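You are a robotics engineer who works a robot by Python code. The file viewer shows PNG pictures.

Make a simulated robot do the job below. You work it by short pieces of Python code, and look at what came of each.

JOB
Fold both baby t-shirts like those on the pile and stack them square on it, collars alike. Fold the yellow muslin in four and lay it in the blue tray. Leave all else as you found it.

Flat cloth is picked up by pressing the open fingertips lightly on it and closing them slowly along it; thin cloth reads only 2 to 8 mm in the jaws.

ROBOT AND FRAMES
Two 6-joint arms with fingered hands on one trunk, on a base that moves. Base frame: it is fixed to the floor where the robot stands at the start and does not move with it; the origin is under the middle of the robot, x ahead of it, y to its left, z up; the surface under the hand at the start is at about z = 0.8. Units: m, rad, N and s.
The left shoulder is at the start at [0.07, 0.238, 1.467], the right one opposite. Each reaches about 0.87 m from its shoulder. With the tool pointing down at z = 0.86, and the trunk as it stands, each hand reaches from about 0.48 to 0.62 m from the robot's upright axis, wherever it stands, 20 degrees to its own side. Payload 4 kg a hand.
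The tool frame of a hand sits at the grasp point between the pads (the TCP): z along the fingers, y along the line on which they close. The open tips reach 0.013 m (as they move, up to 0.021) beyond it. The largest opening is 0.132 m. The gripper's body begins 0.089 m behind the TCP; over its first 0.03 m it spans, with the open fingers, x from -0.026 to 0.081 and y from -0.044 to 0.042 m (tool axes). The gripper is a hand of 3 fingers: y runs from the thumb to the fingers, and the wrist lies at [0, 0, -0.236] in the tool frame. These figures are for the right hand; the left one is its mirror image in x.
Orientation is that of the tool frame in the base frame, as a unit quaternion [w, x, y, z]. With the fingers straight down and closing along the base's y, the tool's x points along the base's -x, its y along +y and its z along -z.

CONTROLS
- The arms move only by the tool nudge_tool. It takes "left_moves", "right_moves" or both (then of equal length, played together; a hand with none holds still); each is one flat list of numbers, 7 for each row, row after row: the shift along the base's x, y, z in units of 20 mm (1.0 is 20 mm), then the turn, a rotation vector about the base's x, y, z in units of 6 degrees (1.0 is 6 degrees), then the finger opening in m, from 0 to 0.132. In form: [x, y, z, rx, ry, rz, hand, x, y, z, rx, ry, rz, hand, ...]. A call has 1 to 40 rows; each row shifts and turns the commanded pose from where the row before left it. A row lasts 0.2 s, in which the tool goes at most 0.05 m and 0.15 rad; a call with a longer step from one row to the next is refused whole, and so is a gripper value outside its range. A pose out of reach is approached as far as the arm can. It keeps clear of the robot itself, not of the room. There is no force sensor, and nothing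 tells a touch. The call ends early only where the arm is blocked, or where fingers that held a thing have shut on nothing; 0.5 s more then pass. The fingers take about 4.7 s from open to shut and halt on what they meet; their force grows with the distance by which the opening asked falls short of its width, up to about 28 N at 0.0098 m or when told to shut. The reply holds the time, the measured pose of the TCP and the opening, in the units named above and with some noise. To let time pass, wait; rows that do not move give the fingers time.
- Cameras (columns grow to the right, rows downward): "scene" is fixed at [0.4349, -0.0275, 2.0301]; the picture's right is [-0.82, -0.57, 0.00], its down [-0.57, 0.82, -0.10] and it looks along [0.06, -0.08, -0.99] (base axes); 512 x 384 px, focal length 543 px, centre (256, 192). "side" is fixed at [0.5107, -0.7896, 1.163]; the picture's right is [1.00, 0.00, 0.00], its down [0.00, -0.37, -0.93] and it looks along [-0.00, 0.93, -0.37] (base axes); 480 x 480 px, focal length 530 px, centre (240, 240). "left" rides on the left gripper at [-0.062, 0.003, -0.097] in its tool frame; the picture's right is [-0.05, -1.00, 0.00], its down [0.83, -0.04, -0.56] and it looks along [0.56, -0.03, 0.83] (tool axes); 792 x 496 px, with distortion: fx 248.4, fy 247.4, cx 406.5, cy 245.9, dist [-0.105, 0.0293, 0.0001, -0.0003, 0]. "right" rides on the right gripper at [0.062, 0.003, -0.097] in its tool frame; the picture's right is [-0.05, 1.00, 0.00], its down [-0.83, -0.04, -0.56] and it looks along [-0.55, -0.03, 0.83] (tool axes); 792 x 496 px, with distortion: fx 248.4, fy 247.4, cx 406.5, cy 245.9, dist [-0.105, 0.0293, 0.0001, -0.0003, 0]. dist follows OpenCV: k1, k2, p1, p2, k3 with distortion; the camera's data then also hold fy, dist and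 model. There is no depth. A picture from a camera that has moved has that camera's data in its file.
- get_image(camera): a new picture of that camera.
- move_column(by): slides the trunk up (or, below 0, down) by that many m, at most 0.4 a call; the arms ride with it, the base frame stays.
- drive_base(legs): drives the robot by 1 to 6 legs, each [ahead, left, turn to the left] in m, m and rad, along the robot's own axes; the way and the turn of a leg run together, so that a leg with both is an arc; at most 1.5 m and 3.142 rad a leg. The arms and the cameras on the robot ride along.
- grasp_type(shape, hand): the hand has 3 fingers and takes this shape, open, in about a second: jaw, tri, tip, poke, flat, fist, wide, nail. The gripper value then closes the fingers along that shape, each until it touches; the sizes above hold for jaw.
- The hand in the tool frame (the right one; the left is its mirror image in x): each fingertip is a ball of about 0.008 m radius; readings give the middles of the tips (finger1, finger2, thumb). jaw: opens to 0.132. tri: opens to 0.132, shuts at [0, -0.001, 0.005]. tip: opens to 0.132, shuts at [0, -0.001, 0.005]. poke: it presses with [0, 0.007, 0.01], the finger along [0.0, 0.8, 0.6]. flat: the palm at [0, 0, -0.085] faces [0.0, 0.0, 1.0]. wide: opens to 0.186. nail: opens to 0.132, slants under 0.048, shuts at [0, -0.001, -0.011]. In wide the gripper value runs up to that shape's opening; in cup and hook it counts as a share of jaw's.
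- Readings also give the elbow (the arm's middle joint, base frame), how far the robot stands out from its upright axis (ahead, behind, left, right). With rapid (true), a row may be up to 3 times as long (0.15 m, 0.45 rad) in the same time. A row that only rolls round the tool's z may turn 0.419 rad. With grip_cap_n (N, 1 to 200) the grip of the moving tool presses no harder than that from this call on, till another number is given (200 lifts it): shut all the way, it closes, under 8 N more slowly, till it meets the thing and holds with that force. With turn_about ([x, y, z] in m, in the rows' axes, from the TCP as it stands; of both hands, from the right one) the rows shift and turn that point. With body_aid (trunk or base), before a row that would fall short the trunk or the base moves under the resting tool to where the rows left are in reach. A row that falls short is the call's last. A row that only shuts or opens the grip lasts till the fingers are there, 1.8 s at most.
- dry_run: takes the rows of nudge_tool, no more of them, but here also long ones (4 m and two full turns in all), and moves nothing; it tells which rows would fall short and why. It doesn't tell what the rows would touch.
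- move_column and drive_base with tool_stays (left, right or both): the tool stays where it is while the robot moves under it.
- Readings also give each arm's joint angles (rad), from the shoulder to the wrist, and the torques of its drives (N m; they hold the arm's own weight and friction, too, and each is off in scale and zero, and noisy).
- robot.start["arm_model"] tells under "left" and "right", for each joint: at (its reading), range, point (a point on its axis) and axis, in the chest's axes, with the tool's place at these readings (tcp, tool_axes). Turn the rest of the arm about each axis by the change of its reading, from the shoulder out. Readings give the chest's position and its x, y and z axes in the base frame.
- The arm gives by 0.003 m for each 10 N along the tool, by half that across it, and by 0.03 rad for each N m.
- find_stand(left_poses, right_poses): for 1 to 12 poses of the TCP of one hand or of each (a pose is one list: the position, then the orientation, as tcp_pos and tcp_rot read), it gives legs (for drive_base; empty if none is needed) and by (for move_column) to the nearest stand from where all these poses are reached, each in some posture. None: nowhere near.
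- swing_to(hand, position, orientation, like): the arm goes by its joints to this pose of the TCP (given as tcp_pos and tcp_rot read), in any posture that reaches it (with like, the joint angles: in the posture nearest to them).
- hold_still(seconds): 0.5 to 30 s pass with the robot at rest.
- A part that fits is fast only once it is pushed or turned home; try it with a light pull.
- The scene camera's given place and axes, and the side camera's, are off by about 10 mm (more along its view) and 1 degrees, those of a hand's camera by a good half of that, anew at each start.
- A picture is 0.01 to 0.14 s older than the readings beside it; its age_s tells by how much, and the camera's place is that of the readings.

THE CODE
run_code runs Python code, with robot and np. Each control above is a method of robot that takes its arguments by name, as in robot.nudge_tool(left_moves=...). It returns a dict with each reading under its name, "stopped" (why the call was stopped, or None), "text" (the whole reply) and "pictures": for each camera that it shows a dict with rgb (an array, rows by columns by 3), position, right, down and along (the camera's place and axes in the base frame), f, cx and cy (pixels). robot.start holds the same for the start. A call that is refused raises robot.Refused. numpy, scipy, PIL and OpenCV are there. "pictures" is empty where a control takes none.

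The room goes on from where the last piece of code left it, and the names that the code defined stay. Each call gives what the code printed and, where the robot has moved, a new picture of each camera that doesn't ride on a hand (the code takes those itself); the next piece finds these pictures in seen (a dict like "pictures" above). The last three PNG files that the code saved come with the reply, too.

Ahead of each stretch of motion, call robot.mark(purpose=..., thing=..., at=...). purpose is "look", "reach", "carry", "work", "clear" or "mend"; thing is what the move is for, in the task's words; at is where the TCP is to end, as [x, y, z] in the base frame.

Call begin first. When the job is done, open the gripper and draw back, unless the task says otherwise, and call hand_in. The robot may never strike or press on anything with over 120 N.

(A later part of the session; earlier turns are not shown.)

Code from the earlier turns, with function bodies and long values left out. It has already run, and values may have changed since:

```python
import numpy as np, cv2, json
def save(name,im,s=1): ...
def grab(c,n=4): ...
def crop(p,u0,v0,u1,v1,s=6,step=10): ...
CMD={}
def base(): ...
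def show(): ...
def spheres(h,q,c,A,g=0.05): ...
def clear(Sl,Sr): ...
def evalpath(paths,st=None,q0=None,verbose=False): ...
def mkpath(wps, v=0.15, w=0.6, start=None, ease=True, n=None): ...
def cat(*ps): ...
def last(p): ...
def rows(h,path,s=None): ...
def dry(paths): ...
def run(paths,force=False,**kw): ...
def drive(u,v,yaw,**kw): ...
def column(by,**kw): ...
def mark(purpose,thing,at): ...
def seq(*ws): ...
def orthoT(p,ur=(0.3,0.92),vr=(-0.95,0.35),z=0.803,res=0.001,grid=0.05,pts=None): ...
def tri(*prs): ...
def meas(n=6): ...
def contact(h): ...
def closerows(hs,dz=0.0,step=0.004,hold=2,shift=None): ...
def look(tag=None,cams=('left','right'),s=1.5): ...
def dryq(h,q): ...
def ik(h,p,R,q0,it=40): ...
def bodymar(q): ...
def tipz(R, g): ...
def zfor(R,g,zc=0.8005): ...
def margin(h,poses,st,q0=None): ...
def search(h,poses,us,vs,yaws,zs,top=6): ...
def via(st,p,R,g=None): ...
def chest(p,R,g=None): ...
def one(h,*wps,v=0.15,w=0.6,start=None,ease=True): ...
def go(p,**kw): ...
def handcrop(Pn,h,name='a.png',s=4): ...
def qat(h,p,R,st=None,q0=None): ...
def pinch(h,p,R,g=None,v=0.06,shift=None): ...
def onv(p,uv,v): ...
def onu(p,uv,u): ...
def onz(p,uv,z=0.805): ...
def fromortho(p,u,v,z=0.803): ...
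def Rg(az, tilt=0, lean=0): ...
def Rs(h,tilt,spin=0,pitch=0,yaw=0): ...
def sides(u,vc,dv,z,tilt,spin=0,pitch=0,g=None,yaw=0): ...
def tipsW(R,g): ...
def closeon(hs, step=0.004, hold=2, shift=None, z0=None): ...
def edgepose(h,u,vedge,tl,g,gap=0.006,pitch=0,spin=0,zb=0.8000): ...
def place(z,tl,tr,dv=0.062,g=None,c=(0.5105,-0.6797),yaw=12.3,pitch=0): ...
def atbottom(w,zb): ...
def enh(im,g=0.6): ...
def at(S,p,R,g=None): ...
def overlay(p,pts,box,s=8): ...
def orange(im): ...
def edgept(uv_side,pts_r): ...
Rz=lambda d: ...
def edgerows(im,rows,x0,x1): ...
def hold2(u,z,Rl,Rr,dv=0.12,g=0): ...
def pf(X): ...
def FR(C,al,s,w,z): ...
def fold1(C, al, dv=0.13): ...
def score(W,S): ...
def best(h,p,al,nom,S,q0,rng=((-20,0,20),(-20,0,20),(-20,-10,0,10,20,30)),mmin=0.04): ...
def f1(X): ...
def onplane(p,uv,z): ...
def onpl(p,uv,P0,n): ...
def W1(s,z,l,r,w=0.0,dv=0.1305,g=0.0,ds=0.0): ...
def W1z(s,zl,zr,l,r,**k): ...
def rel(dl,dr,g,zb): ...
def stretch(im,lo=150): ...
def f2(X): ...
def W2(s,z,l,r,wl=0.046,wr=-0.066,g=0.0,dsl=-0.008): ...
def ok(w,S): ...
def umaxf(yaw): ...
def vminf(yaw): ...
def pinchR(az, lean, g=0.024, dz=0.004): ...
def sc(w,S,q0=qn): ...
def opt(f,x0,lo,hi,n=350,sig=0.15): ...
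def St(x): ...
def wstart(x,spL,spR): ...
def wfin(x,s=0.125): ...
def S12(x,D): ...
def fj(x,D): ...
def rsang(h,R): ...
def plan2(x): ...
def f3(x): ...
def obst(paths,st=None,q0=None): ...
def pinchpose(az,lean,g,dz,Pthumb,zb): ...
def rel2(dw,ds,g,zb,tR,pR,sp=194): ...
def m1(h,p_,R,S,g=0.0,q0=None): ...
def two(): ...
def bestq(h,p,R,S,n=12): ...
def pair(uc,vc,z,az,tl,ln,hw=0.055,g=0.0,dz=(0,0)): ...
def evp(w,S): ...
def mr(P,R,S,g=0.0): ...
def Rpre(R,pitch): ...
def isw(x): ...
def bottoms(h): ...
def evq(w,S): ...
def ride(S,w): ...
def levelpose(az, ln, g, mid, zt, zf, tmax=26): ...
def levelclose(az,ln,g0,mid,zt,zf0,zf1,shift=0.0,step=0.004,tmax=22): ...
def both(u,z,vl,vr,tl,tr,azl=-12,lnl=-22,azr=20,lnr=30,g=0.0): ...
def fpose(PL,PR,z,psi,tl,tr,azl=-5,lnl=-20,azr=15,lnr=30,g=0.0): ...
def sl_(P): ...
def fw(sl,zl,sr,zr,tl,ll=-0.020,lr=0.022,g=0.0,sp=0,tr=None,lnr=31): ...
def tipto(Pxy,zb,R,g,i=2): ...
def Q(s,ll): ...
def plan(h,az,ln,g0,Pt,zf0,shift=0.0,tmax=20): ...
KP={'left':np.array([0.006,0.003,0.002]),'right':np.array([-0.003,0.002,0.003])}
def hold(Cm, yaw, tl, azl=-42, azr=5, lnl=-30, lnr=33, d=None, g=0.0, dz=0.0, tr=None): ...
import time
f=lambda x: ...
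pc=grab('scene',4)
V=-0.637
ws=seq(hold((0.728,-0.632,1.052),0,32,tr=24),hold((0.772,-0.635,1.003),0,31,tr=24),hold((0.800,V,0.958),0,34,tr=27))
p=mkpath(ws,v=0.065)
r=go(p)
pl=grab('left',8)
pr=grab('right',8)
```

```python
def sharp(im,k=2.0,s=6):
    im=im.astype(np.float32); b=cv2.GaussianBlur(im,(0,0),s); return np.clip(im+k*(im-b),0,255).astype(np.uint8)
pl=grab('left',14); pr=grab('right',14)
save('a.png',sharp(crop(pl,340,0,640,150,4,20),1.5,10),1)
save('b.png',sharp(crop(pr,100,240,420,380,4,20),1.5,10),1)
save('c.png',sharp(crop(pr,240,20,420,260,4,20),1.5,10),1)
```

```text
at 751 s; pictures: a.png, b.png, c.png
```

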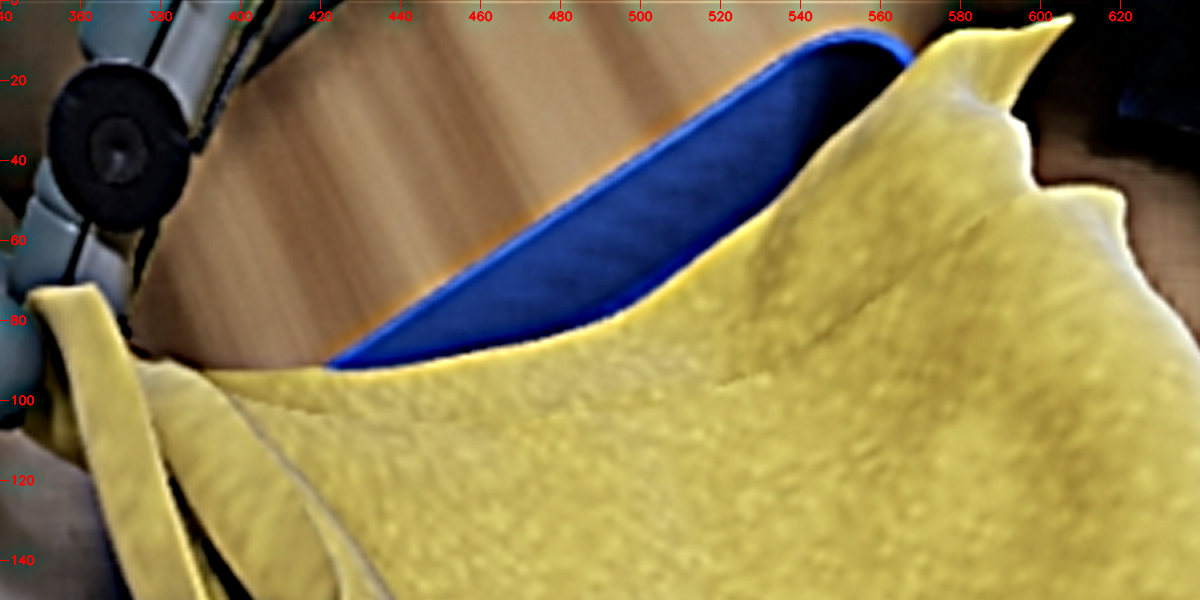

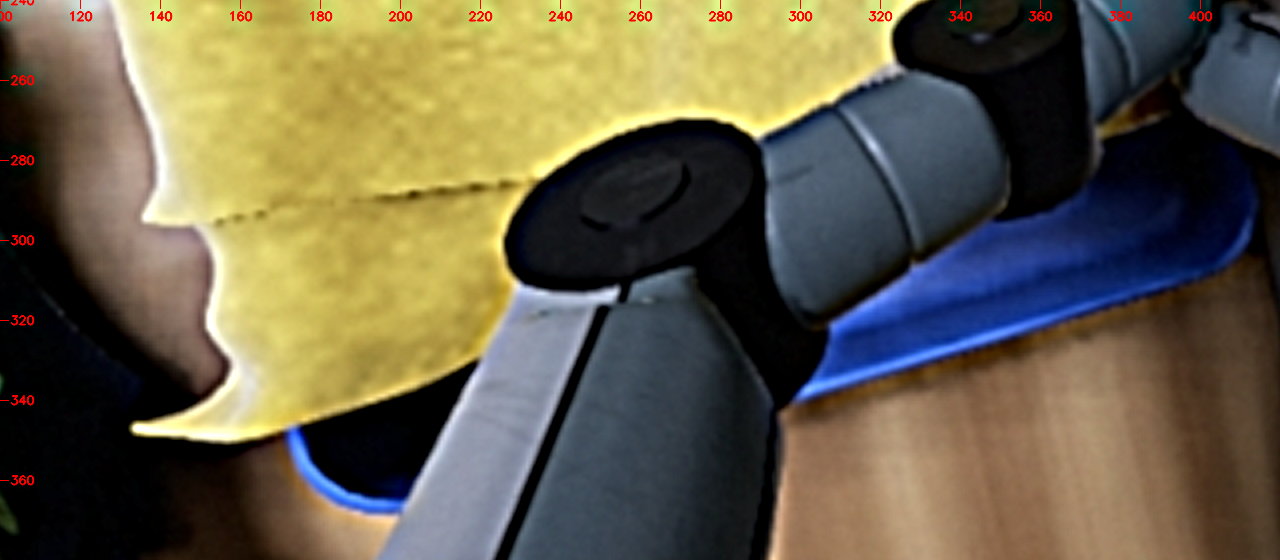

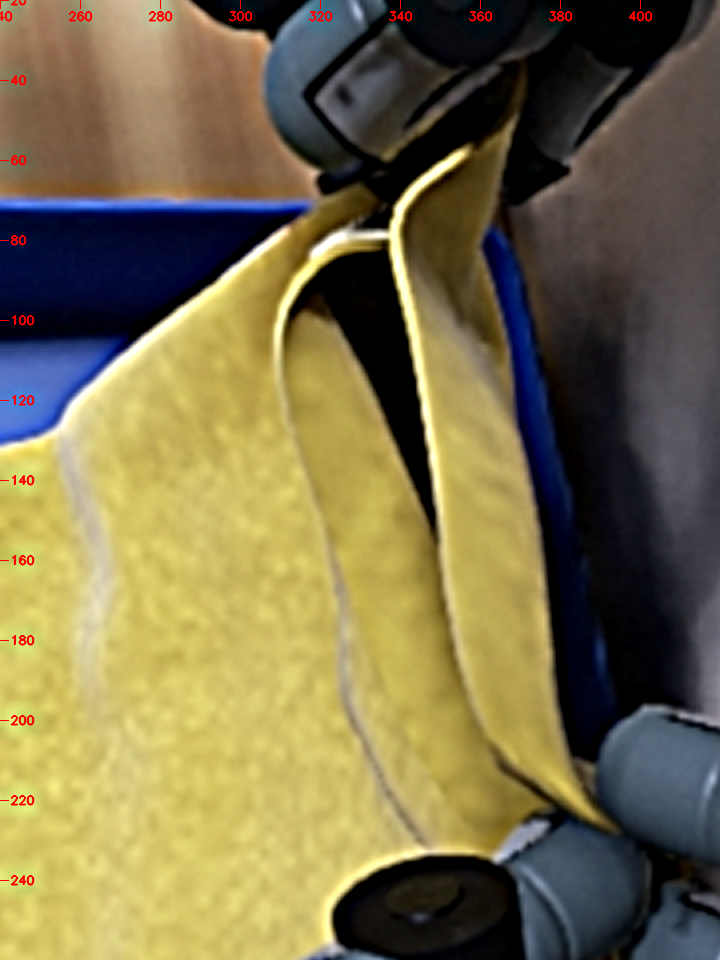

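```python
print('lower corner',tri((pl,(608,4)),(pr,(133,347))))
print('upper corner',tri((pl,(620,48)),(pr,(136,294))))
print('crease end',tri((pl,(692,192)),(pr,(117,130))))
print('kink',tri((pl,(548,245)),(pr,(255,127))))
def match(ptsL,ptsR):
    R_=np.vstack([np.linspace(a,b,30) for a,b in zip(ptsR[:-1],ptsR[1:])])
    for uv in ptsL:
        o=[tri((pl,uv),(pr,tuple(r))) for r in R_]; k=int(np.argmin([x[1][0] for x in o])); print('  ',uv,np.round(R_[k]),o[k])
print('upper edge'); match([(597,47),(585,56),(565,69),(540,87)],[(151,295.5),(180,291),(200,289),(235,285)])
print('lower edge'); match([(578,8),(568,15),(550,33),(535,50)],[(158,350),(172,347),(200,338),(220,330)])
# catenary surface guess for the rest
def onsurf(p,uv,us,zs):
    best=None
    for z in np.arange(0.81,0.96,0.001):
        X=onz(p,uv,z); d=np.min(np.hypot(us-X[0],zs-z))
        if best is None or d<best[0]: best=(d,X)
    return np.round(best[1],3)
from scipy.optimize import fsolve
def caten(p0,p1,L):
    dx,dz=p1[0]-p0[0],p1[1]-p0[1]; r=np.sqrt(L*L-dz*dz)/dx
    A_=fsolve(lambda A:np.sinh(A)/A-r,2.0)[0]; a=dx/2/A_; x0=(p0[0]+p1[0])/2-a*np.arctanh(dz/L)
    us=np.linspace(p0[0],p1[0],300); zs=a*np.cosh((us-x0)/a); return us,zs-zs[0]+p0[1]
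us,zs=caten((0.645,0.855),(0.80,0.958),0.235); print('belly',us[zs.argmin()],zs.min())
print('upper',[onsurf(pl,uv,us,zs).tolist() for uv in [(585,56),(540,87),(520,96),(460,106),(423,104),(400,99)]])
print('lower',[onsurf(pl,uv,us,zs).tolist() for uv in [(568,15),(535,50),(495,78),(460,87),(420,92),(390,92)]])
print('crease',[onsurf(pr,uv,us,zs).tolist() for uv in [(130,130),(180,134),(220,134),(255,127),(280,100),(310,76)]])
```

```text
lower corner (array([ 0.6235, -0.7185,  0.8445]), array([0.0001, 0.0001]))
upper corner (array([ 0.6311, -0.6814,  0.8433]), array([0.0001, 0.0001]))
crease end (array([ 0.6449, -0.562 ,  0.8502]), array([0.0006, 0.0006]))
kink (array([ 0.7356, -0.5619,  0.8428]), array([0.0003, 0.0003]))
upper edge
   (597, 47) [153. 295.] (array([ 0.6473, -0.6851,  0.8551]), array([0.0001, 0.0001]))
   (585, 56) [168. 293.] (array([ 0.6545, -0.6858,  0.8518]), array([0., 0.]))
   (565, 69) [192. 290.] (array([ 0.6679, -0.6874,  0.8475]), array([0.0001, 0.0001]))
   (540, 87) [224. 286.] (array([ 0.6866, -0.6903,  0.8374]), array([0., 0.]))
lower edge
   (578, 8) [161. 349.] (array([ 0.6431, -0.7242,  0.8534]), array([0., 0.]))
   (568, 15) [173. 347.] (array([ 0.6499, -0.7248,  0.8525]), array([0.0001, 0.0001]))
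   (550, 33) [197. 339.] (array([ 0.6629, -0.7249,  0.8462]), array([0.0001, 0.0001]))
   (535, 50) [219. 331.] (array([ 0.6757, -0.7241,  0.839 ]), array([0.0001, 0.0001]))
belly 0.6963210702341137 0.8291099902095792
upper [[0.652, -0.689, 0.847], [0.685, -0.695, 0.83], [0.702, -0.697, 0.829], [0.753, -0.7, 0.86], [0.776, -0.694, 0.897], [0.786, -0.69, 0.919]]
lower [[0.649, -0.726, 0.851], [0.674, -0.728, 0.834], [0.713, -0.726, 0.832], [0.746, -0.723, 0.852], [0.775, -0.707, 0.894], [0.789, -0.695, 0.925]]
crease [[0.651, -0.561, 0.848], [0.676, -0.558, 0.833], [0.704, -0.559, 0.83], [0.735, -0.562, 0.843], [0.76, -0.556, 0.87], [0.782, -0.565, 0.909]]
at 751 s; pictures: none, as the robot has not moved
```

```python
V=-0.630; dS=0.073
ws=seq(hold((0.755,-0.634,1.03),0,31,tr=24,d=0.098),hold((0.705,V,1.095),0,36,tr=28,d=0.085),hold((0.685,V,1.135),0,40,tr=32,d=dS,dz=0.002))
p=mkpath(ws,v=0.10)
print(evalpath(p)[0]); print(dry(p))
mark('mend','yellow muslin',(0.595,-0.61,1.135))
r=go(p)
r=drive(0.1026-0.090,-0.572,0); print(r['stopped']); show()
time.sleep(2.5)
pl=grab('left',4); pr=grab('right',4); ps=grab('side',3)
save('a.png',np.hstack([crop(pl,340,60,620,340,2.6,20),crop(pr,200,60,480,340,2.6,20)]),1)
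print({h:np.round(CMD[h][0]+CMD[h][1]@KP[h],4) for h in CMD})
```

```text
{'err': np.float64(0.0002), 'marL': np.float64(0.02), 'marR': np.float64(0.03), 'dq': np.float64(0.13), 'arms': np.float64(0.029), 'wall': np.float64(0.021), 'table': np.float64(0.198)}
every row is in reach
left fingertips at the last pose, as now bent (base frame): [[0.592, -0.675, 1.142], [0.619, -0.67, 1.134], [0.603, -0.67, 1.137]]
right fingertips at the last pose, as now bent (base frame): [[0.607, -0.73, 1.144], [0.606, -0.75, 1.131], [0.596, -0.738, 1.134]]
rows 12 {'err': np.float64(0.0002), 'marL': np.float64(0.02), 'marR': np.float64(0.03), 'dq': np.float64(0.13), 'arms': np.float64(0.029), 'wall': np.float64(0.021), 'table': np.float64(0.198)}
None
t 755.6 chest [ 0.012 -0.572  1.319] yaw -0.1 travel [-0.765, 0.175] out [0.62, 0.26, 0.3, 0.3]
left [ 0.5865 -0.5761  1.1393] err [0. 0. 0.] rot err 0.000 w 0.0 tips [[-0.012, -0.0056, 0.0005], [0.0121, 0.0093, 0.0049], [-0.0002, -0.0019, 0.0014]] 
   q [0.654, -0.241, 0.0, 1.724, 0.611, -1.929, -0.072] tau [14.13, -3.81, -0.45, 3.23, 0.73, 0.4, -0.02]
right [ 0.5897 -0.646   1.1373] err [0. 0. 0.] rot err 0.000 w 0.0029 tips [[0.0117, 0.0069, 0.0034], [-0.0118, 0.0076, 0.0039], [0.0, -0.0058, 0.001]] 
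   q [0.539, -0.208, 0.0, 1.995, 0.344, -1.915, 0.358] tau [13.23, -2.36, -0.16, 4.53, 0.39, 0.63, 0.06]
{'left': array([ 0.5927, -0.5745,  1.1366]), 'right': array([ 0.5932, -0.6474,  1.1344])}
at 760 s; pictures: scene, side, a.png
```

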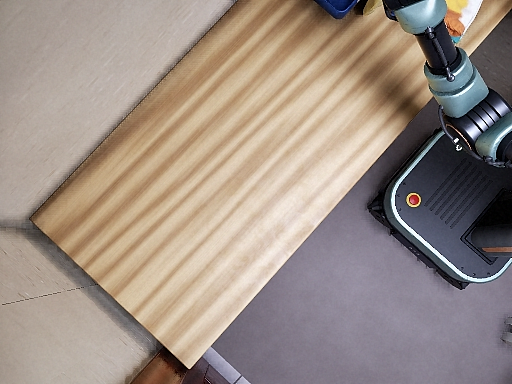

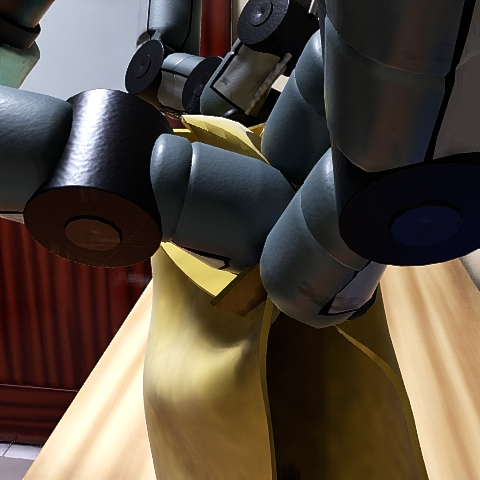

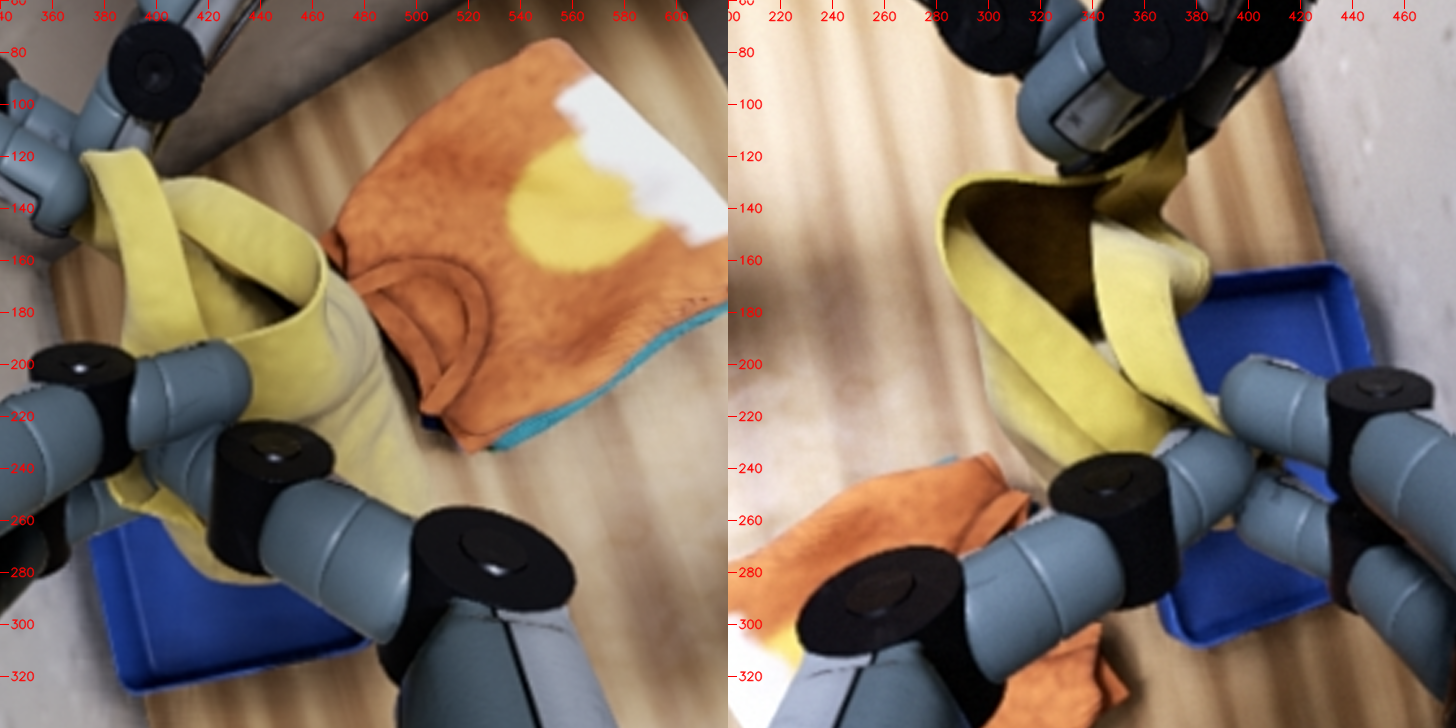

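```python
p=mkpath(seq(hold((0.594,-0.611,1.088),0,36,tr=27,d=dS,dz=0.002)),v=0.05)
mark('mend','yellow muslin',(0.685,-0.630,1.088))
r=go(p)
r=drive(0.102,-0.592,0); print(r['stopped']); show()
time.sleep(1.0)
pl=grab('left',10); pr=grab('right',10)
save('a.png',np.hstack([crop(pl,380,100,620,340,3,20),crop(pr,200,100,440,340,3,20)]),1)
save('b.png',sharp(crop(pl,440,120,550,275,6,10),1.5,12),1)
print({h:np.round(CMD[h][0]+CMD[h][1]@KP[h],4) for h in CMD})
```

```text
rows 6 {'err': np.float64(0.0001), 'marL': np.float64(0.02), 'marR': np.float64(0.03), 'dq': np.float64(0.02), 'arms': np.float64(0.029), 'wall': np.float64(0.041), 'table': np.float64(0.197)}
None
t 763.9 chest [ 0.108 -0.593  1.319] yaw 0.2 travel [-0.765, 0.175] out [0.63, 0.26, 0.3, 0.3]
left [ 0.6826 -0.5938  1.0916] err [0. 0. 0.] rot err 0.000 w 0.0 tips [[-0.012, -0.0056, 0.0005], [0.0121, 0.0093, 0.0049], [-0.0002, -0.0019, 0.0014]] 
   q [0.609, -0.239, 0.0, 1.653, 0.578, -1.901, -0.152] tau [13.08, -5.09, -0.51, 3.79, 0.6, 0.21, 0.07]
right [ 0.6857 -0.6642  1.0898] err [0. 0. 0.] rot err 0.000 w 0.0029 tips [[0.0117, 0.0069, 0.0034], [-0.0118, 0.0076, 0.0039], [0.0003, -0.0044, 0.0011]] 
   q [0.496, -0.166, 0.0, 1.909, 0.403, -1.876, 0.325] tau [12.4, -3.16, -0.25, 5.41, 0.31, 0.42, 0.08]
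{'left': array([ 0.6888, -0.5922,  1.0887]), 'right': array([ 0.689 , -0.6655,  1.0867])}
at 764 s; pictures: scene, side, a.png, b.png
```

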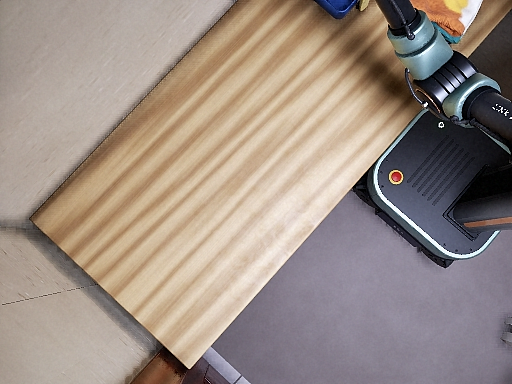

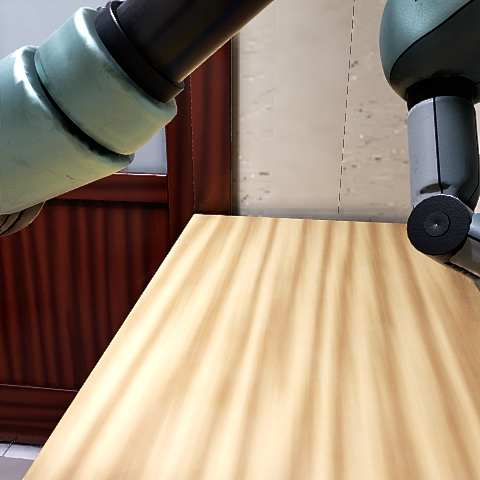

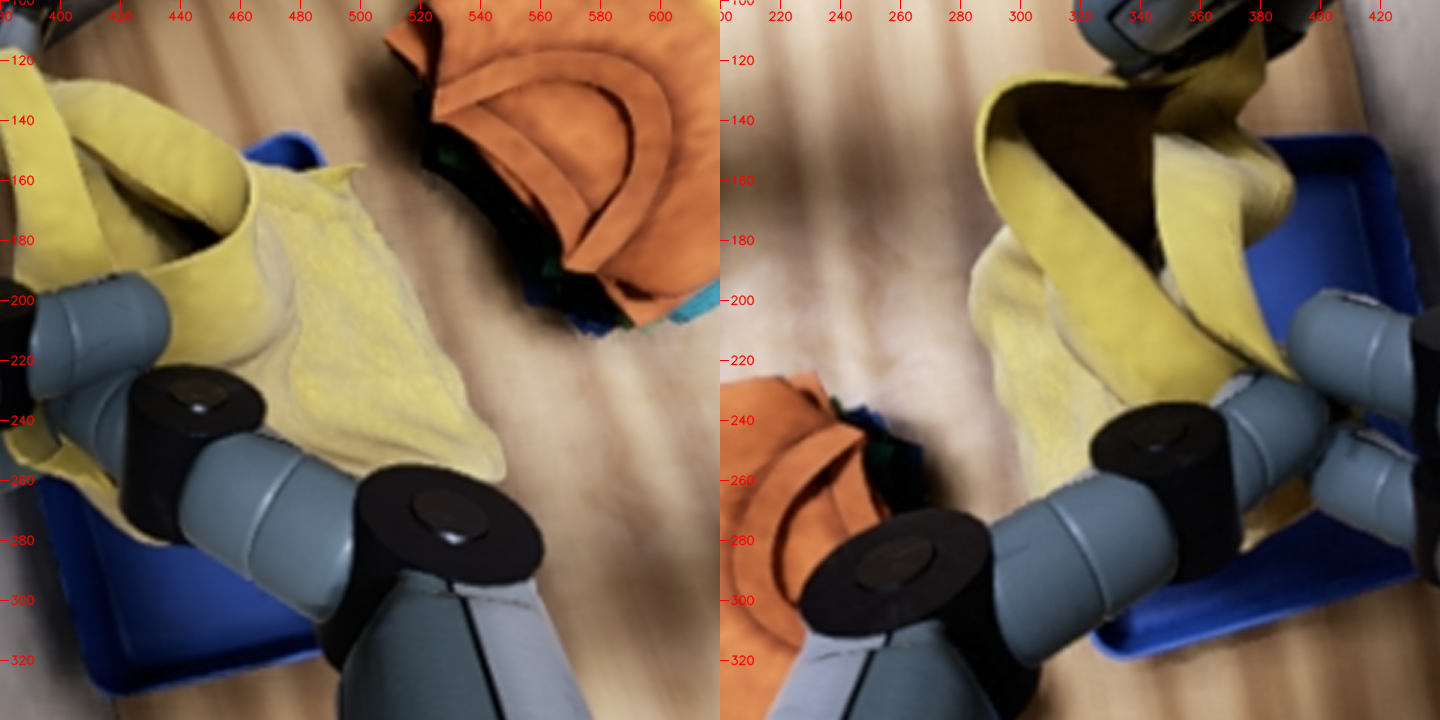

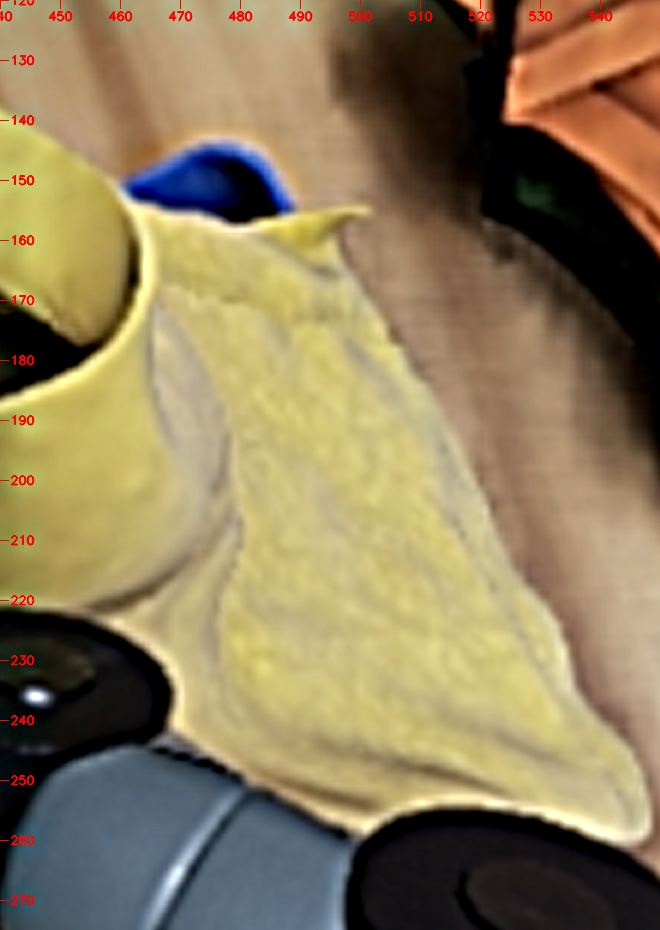

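```python
for z in (0.835,): print(z,[f(onz(pl,uv,z)) for uv in [(501,155),(505,178),(547,257)]])
V=-0.632
ws=seq(hold((0.730,-0.630,1.052),0,32,tr=24,d=0.080),hold((0.772,-0.631,1.003),0,31,tr=24,d=0.090),hold((0.800,V,0.962),0,34,tr=27,d=0.100))
p=mkpath(ws,v=0.065)
mark('work','yellow muslin',(0.80,V,0.962))
r=go(p); show()
time.sleep(0.5)
pl=grab('left',12); pr=grab('right',12)
save('a.png',np.vstack([pl['rgb'],pr['rgb']]),1.5)
save('b.png',sharp(crop(pl,340,0,700,260,3.3,20),1.5,10),1)
save('c.png',sharp(crop(pr,100,40,420,380,3,20),1.5,10),1)
```

```text
0.835 [(0.631, -0.72), (0.638, -0.686), (0.627, -0.566)]
rows 15 {'err': np.float64(0.0001), 'marL': np.float64(0.03), 'marR': np.float64(0.06), 'dq': np.float64(0.08), 'arms': np.float64(0.029), 'wall': np.float64(0.021), 'table': np.float64(0.194)}
t 768.0 chest [ 0.107 -0.593  1.319] yaw 0.2 travel [-0.765, 0.175] out [0.74, 0.26, 0.3, 0.3]
left [ 0.7939 -0.5827  0.9643] err [ 0.1  0.8 -0.7] rot err 0.003 w 0.0 tips [[-0.012, -0.0056, 0.0005], [0.0121, 0.0093, 0.0049], [-0.0002, -0.0019, 0.0014]] 
   q [0.911, -0.119, 0.0, 0.71, 0.674, -1.41, -0.525] tau [17.52, -1.91, -0.32, 4.91, 0.89, 0.15, 0.01]
right [ 0.7968 -0.6804  0.9656] err [0.  0.3 0.5] rot err 0.005 w 0.0029 tips [[0.0117, 0.0069, 0.0034], [-0.0118, 0.0076, 0.0039], [0.0003, -0.0044, 0.0011]] 
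   q [0.632, -0.054, 0.0, 1.243, 0.503, -1.393, 0.112] tau [15.51, -1.24, -0.29, 6.76, 0.47, 0.34, 0.1]
at 768 s; pictures: scene, side, a.png, b.png, c.png
```

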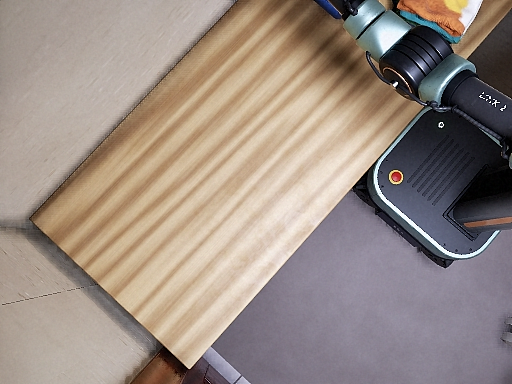

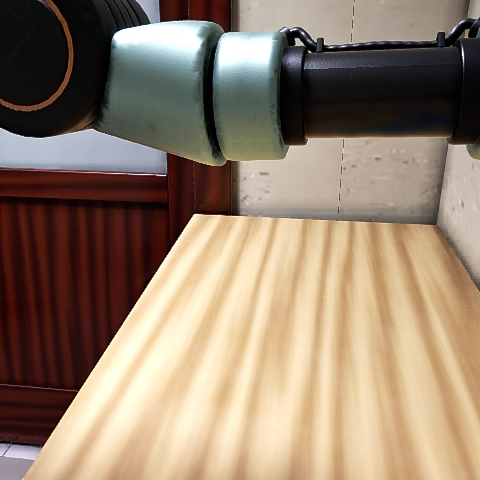

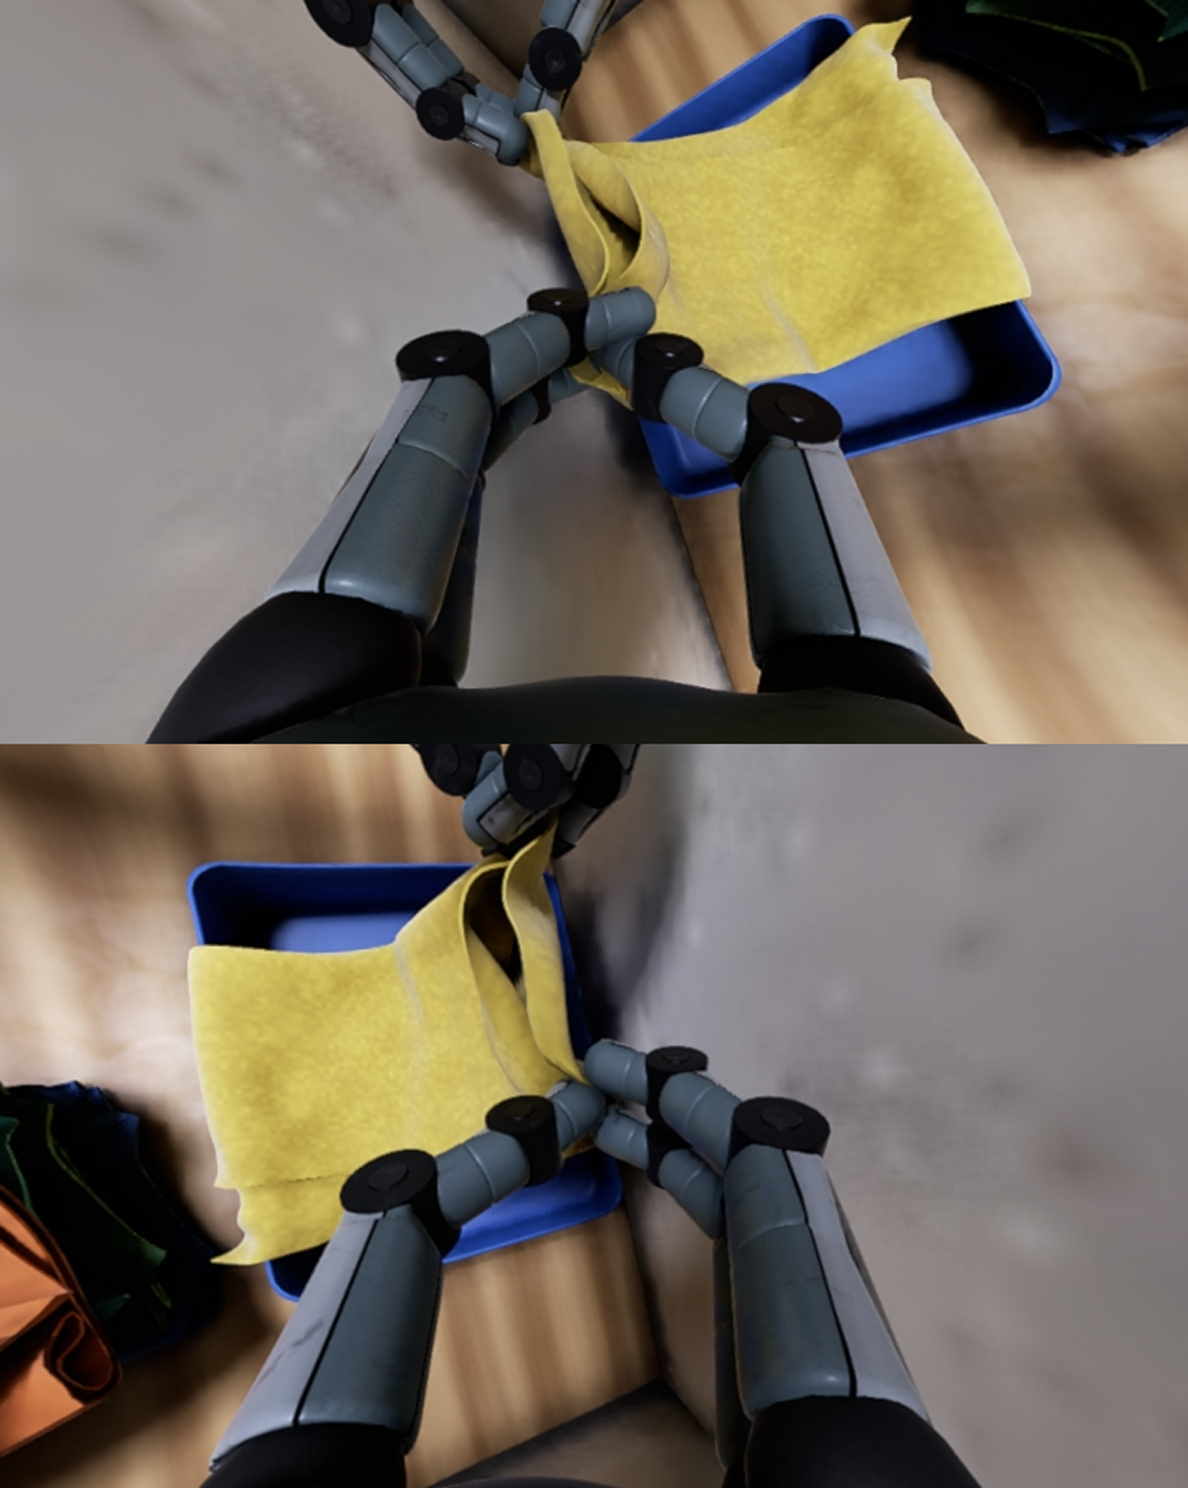

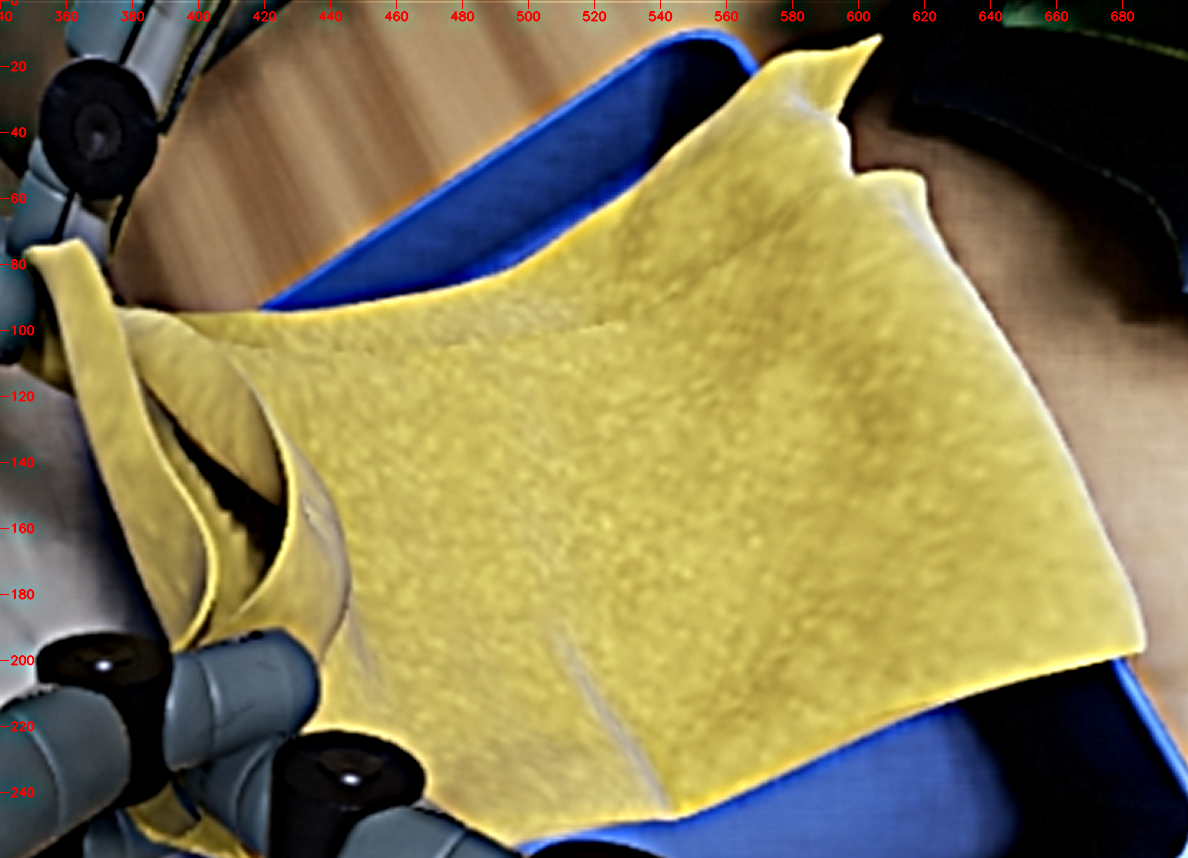

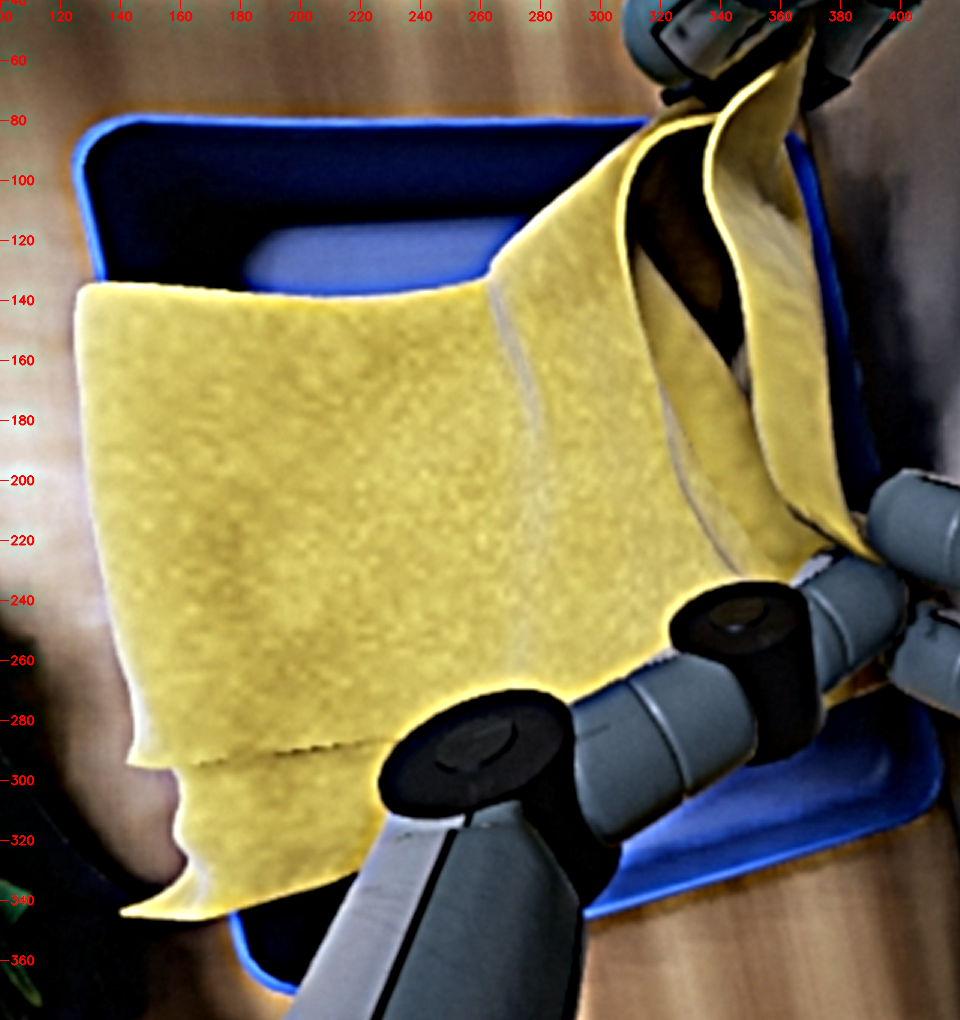

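```python
print('lower corner',tri((pl,(607,11)),(pr,(140,344))))
print('upper corner',tri((pl,(619,54)),(pr,(143,294))))
ws=seq(hold((0.812,V,0.975),0,35,tr=28,d=0.101),hold((0.815,V,0.998),0,35,tr=28,d=0.102))
p=mkpath(ws,v=0.03)
print(evalpath(p)[0],obst(p)); print(dry(p))
```

```text
lower corner (array([ 0.6248, -0.7129,  0.8457]), array([0.0002, 0.0002]))
upper corner (array([ 0.6313, -0.6769,  0.8428]), array([0., 0.]))
{'err': np.float64(0.0002), 'marL': np.float64(0.2), 'marR': np.float64(0.21), 'dq': np.float64(0.03), 'arms': np.float64(0.055), 'wall': np.float64(0.021), 'table': np.float64(0.195)} {'pile': 0.128, 'tray': 0.104}
every row is in reach
left fingertips at the last pose, as now bent (base frame): [[0.723, -0.677, 1.004], [0.75, -0.673, 0.996], [0.734, -0.673, 0.999]]
right fingertips at the last pose, as now bent (base frame): [[0.735, -0.761, 1.008], [0.734, -0.781, 0.995], [0.723, -0.77, 0.999]]
at 768 s; pictures: scene, side
```

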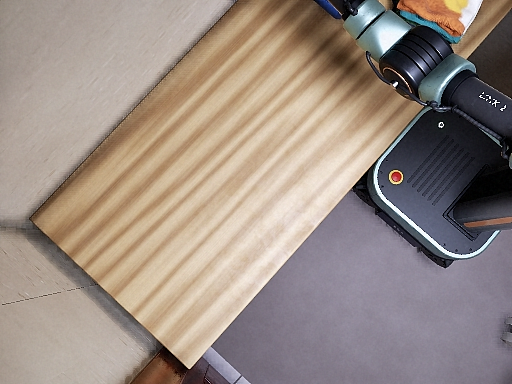

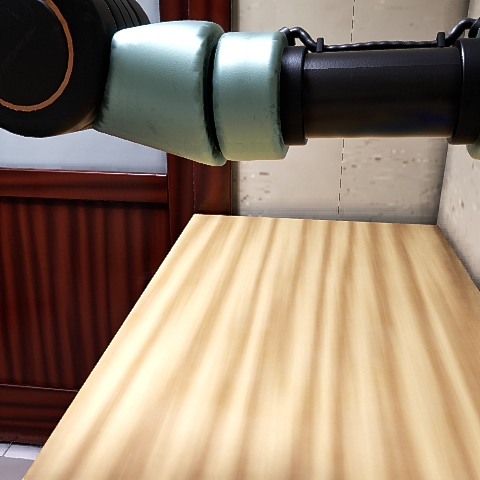

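```python
ws=seq(hold((0.826,V,0.975),0,40,tr=32,d=0.102))
p=mkpath(ws,v=0.03)
print(evalpath(p)[0],obst(p)); print(dry(p))
mark('work','yellow muslin',(0.826,V,0.975))
r=go(p)
time.sleep(0.5)
pl=grab('left',6); pr=grab('right',6)
save('a.png',np.vstack([pl['rgb'],pr['rgb']]),1.5)
```

```text
{'err': np.float64(0.0002), 'marL': np.float64(0.2), 'marR': np.float64(0.21), 'dq': np.float64(0.02), 'arms': np.float64(0.055), 'wall': np.float64(0.021), 'table': np.float64(0.194)} {'pile': 0.127, 'tray': 0.104}
every row is in reach
left fingertips at the last pose, as now bent (base frame): [[0.734, -0.679, 0.981], [0.761, -0.674, 0.973], [0.745, -0.674, 0.976]]
right fingertips at the last pose, as now bent (base frame): [[0.745, -0.763, 0.985], [0.745, -0.783, 0.972], [0.734, -0.771, 0.976]]
rows 6 {'err': np.float64(0.0002), 'marL': np.float64(0.2), 'marR': np.float64(0.21), 'dq': np.float64(0.02), 'arms': np.float64(0.055), 'wall': np.float64(0.021), 'table': np.float64(0.194)}
at 771 s; pictures: scene, side, a.png
```

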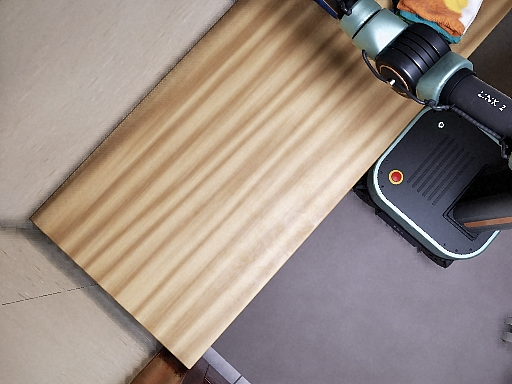

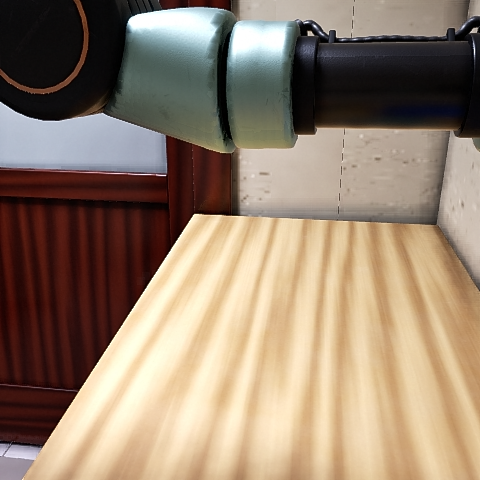

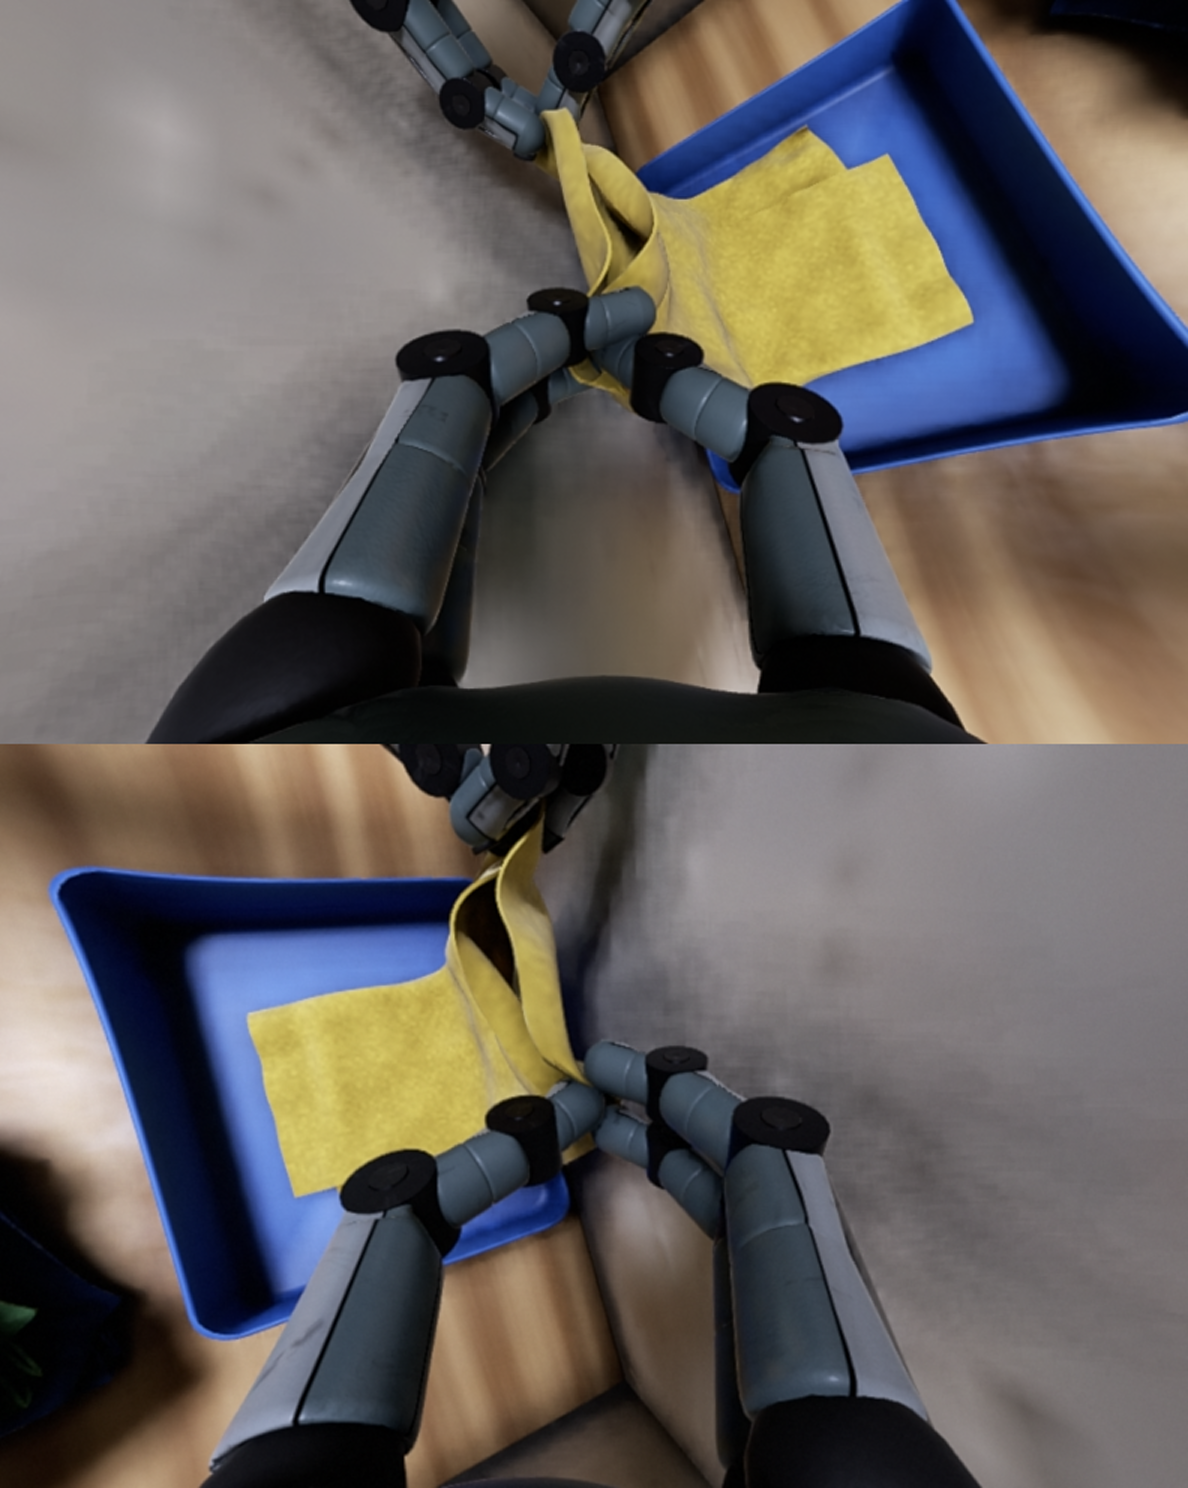

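```python
pl=grab('left',12); pr=grab('right',12)
save('a.png',sharp(orthoT(pl,(0.63,0.87),(-0.77,-0.49),0.807,0.0003,0.02),1.0,12),1)
save('b.png',sharp(orthoT(pr,(0.63,0.87),(-0.77,-0.49),0.807,0.0003,0.02),1.0,12),1)
print('B corner',tri((pl,(592,102.5)),(pr,(197,301.5))))
print('crease end',tri((pl,(649,214)),(pr,(164.5,180))))
print('A corner',f(onz(pl,(537,84),0.807)),f(onz(pl,(563,111),0.807)))
print({h:np.round(CMD[h][0]+CMD[h][1]@KP[h],4) for h in CMD})
```

```text
B corner (array([ 0.6864, -0.6872,  0.8087]), array([0.0003, 0.0003]))
crease end (array([ 0.6869, -0.5715,  0.8099]), array([0.0002, 0.0002]))
A corner (0.719, -0.736) (0.71, -0.694)
{'left': array([ 0.826, -0.581,  0.975]), 'right': array([ 0.826, -0.683,  0.975])}
at 771 s; pictures: a.png, b.png
```

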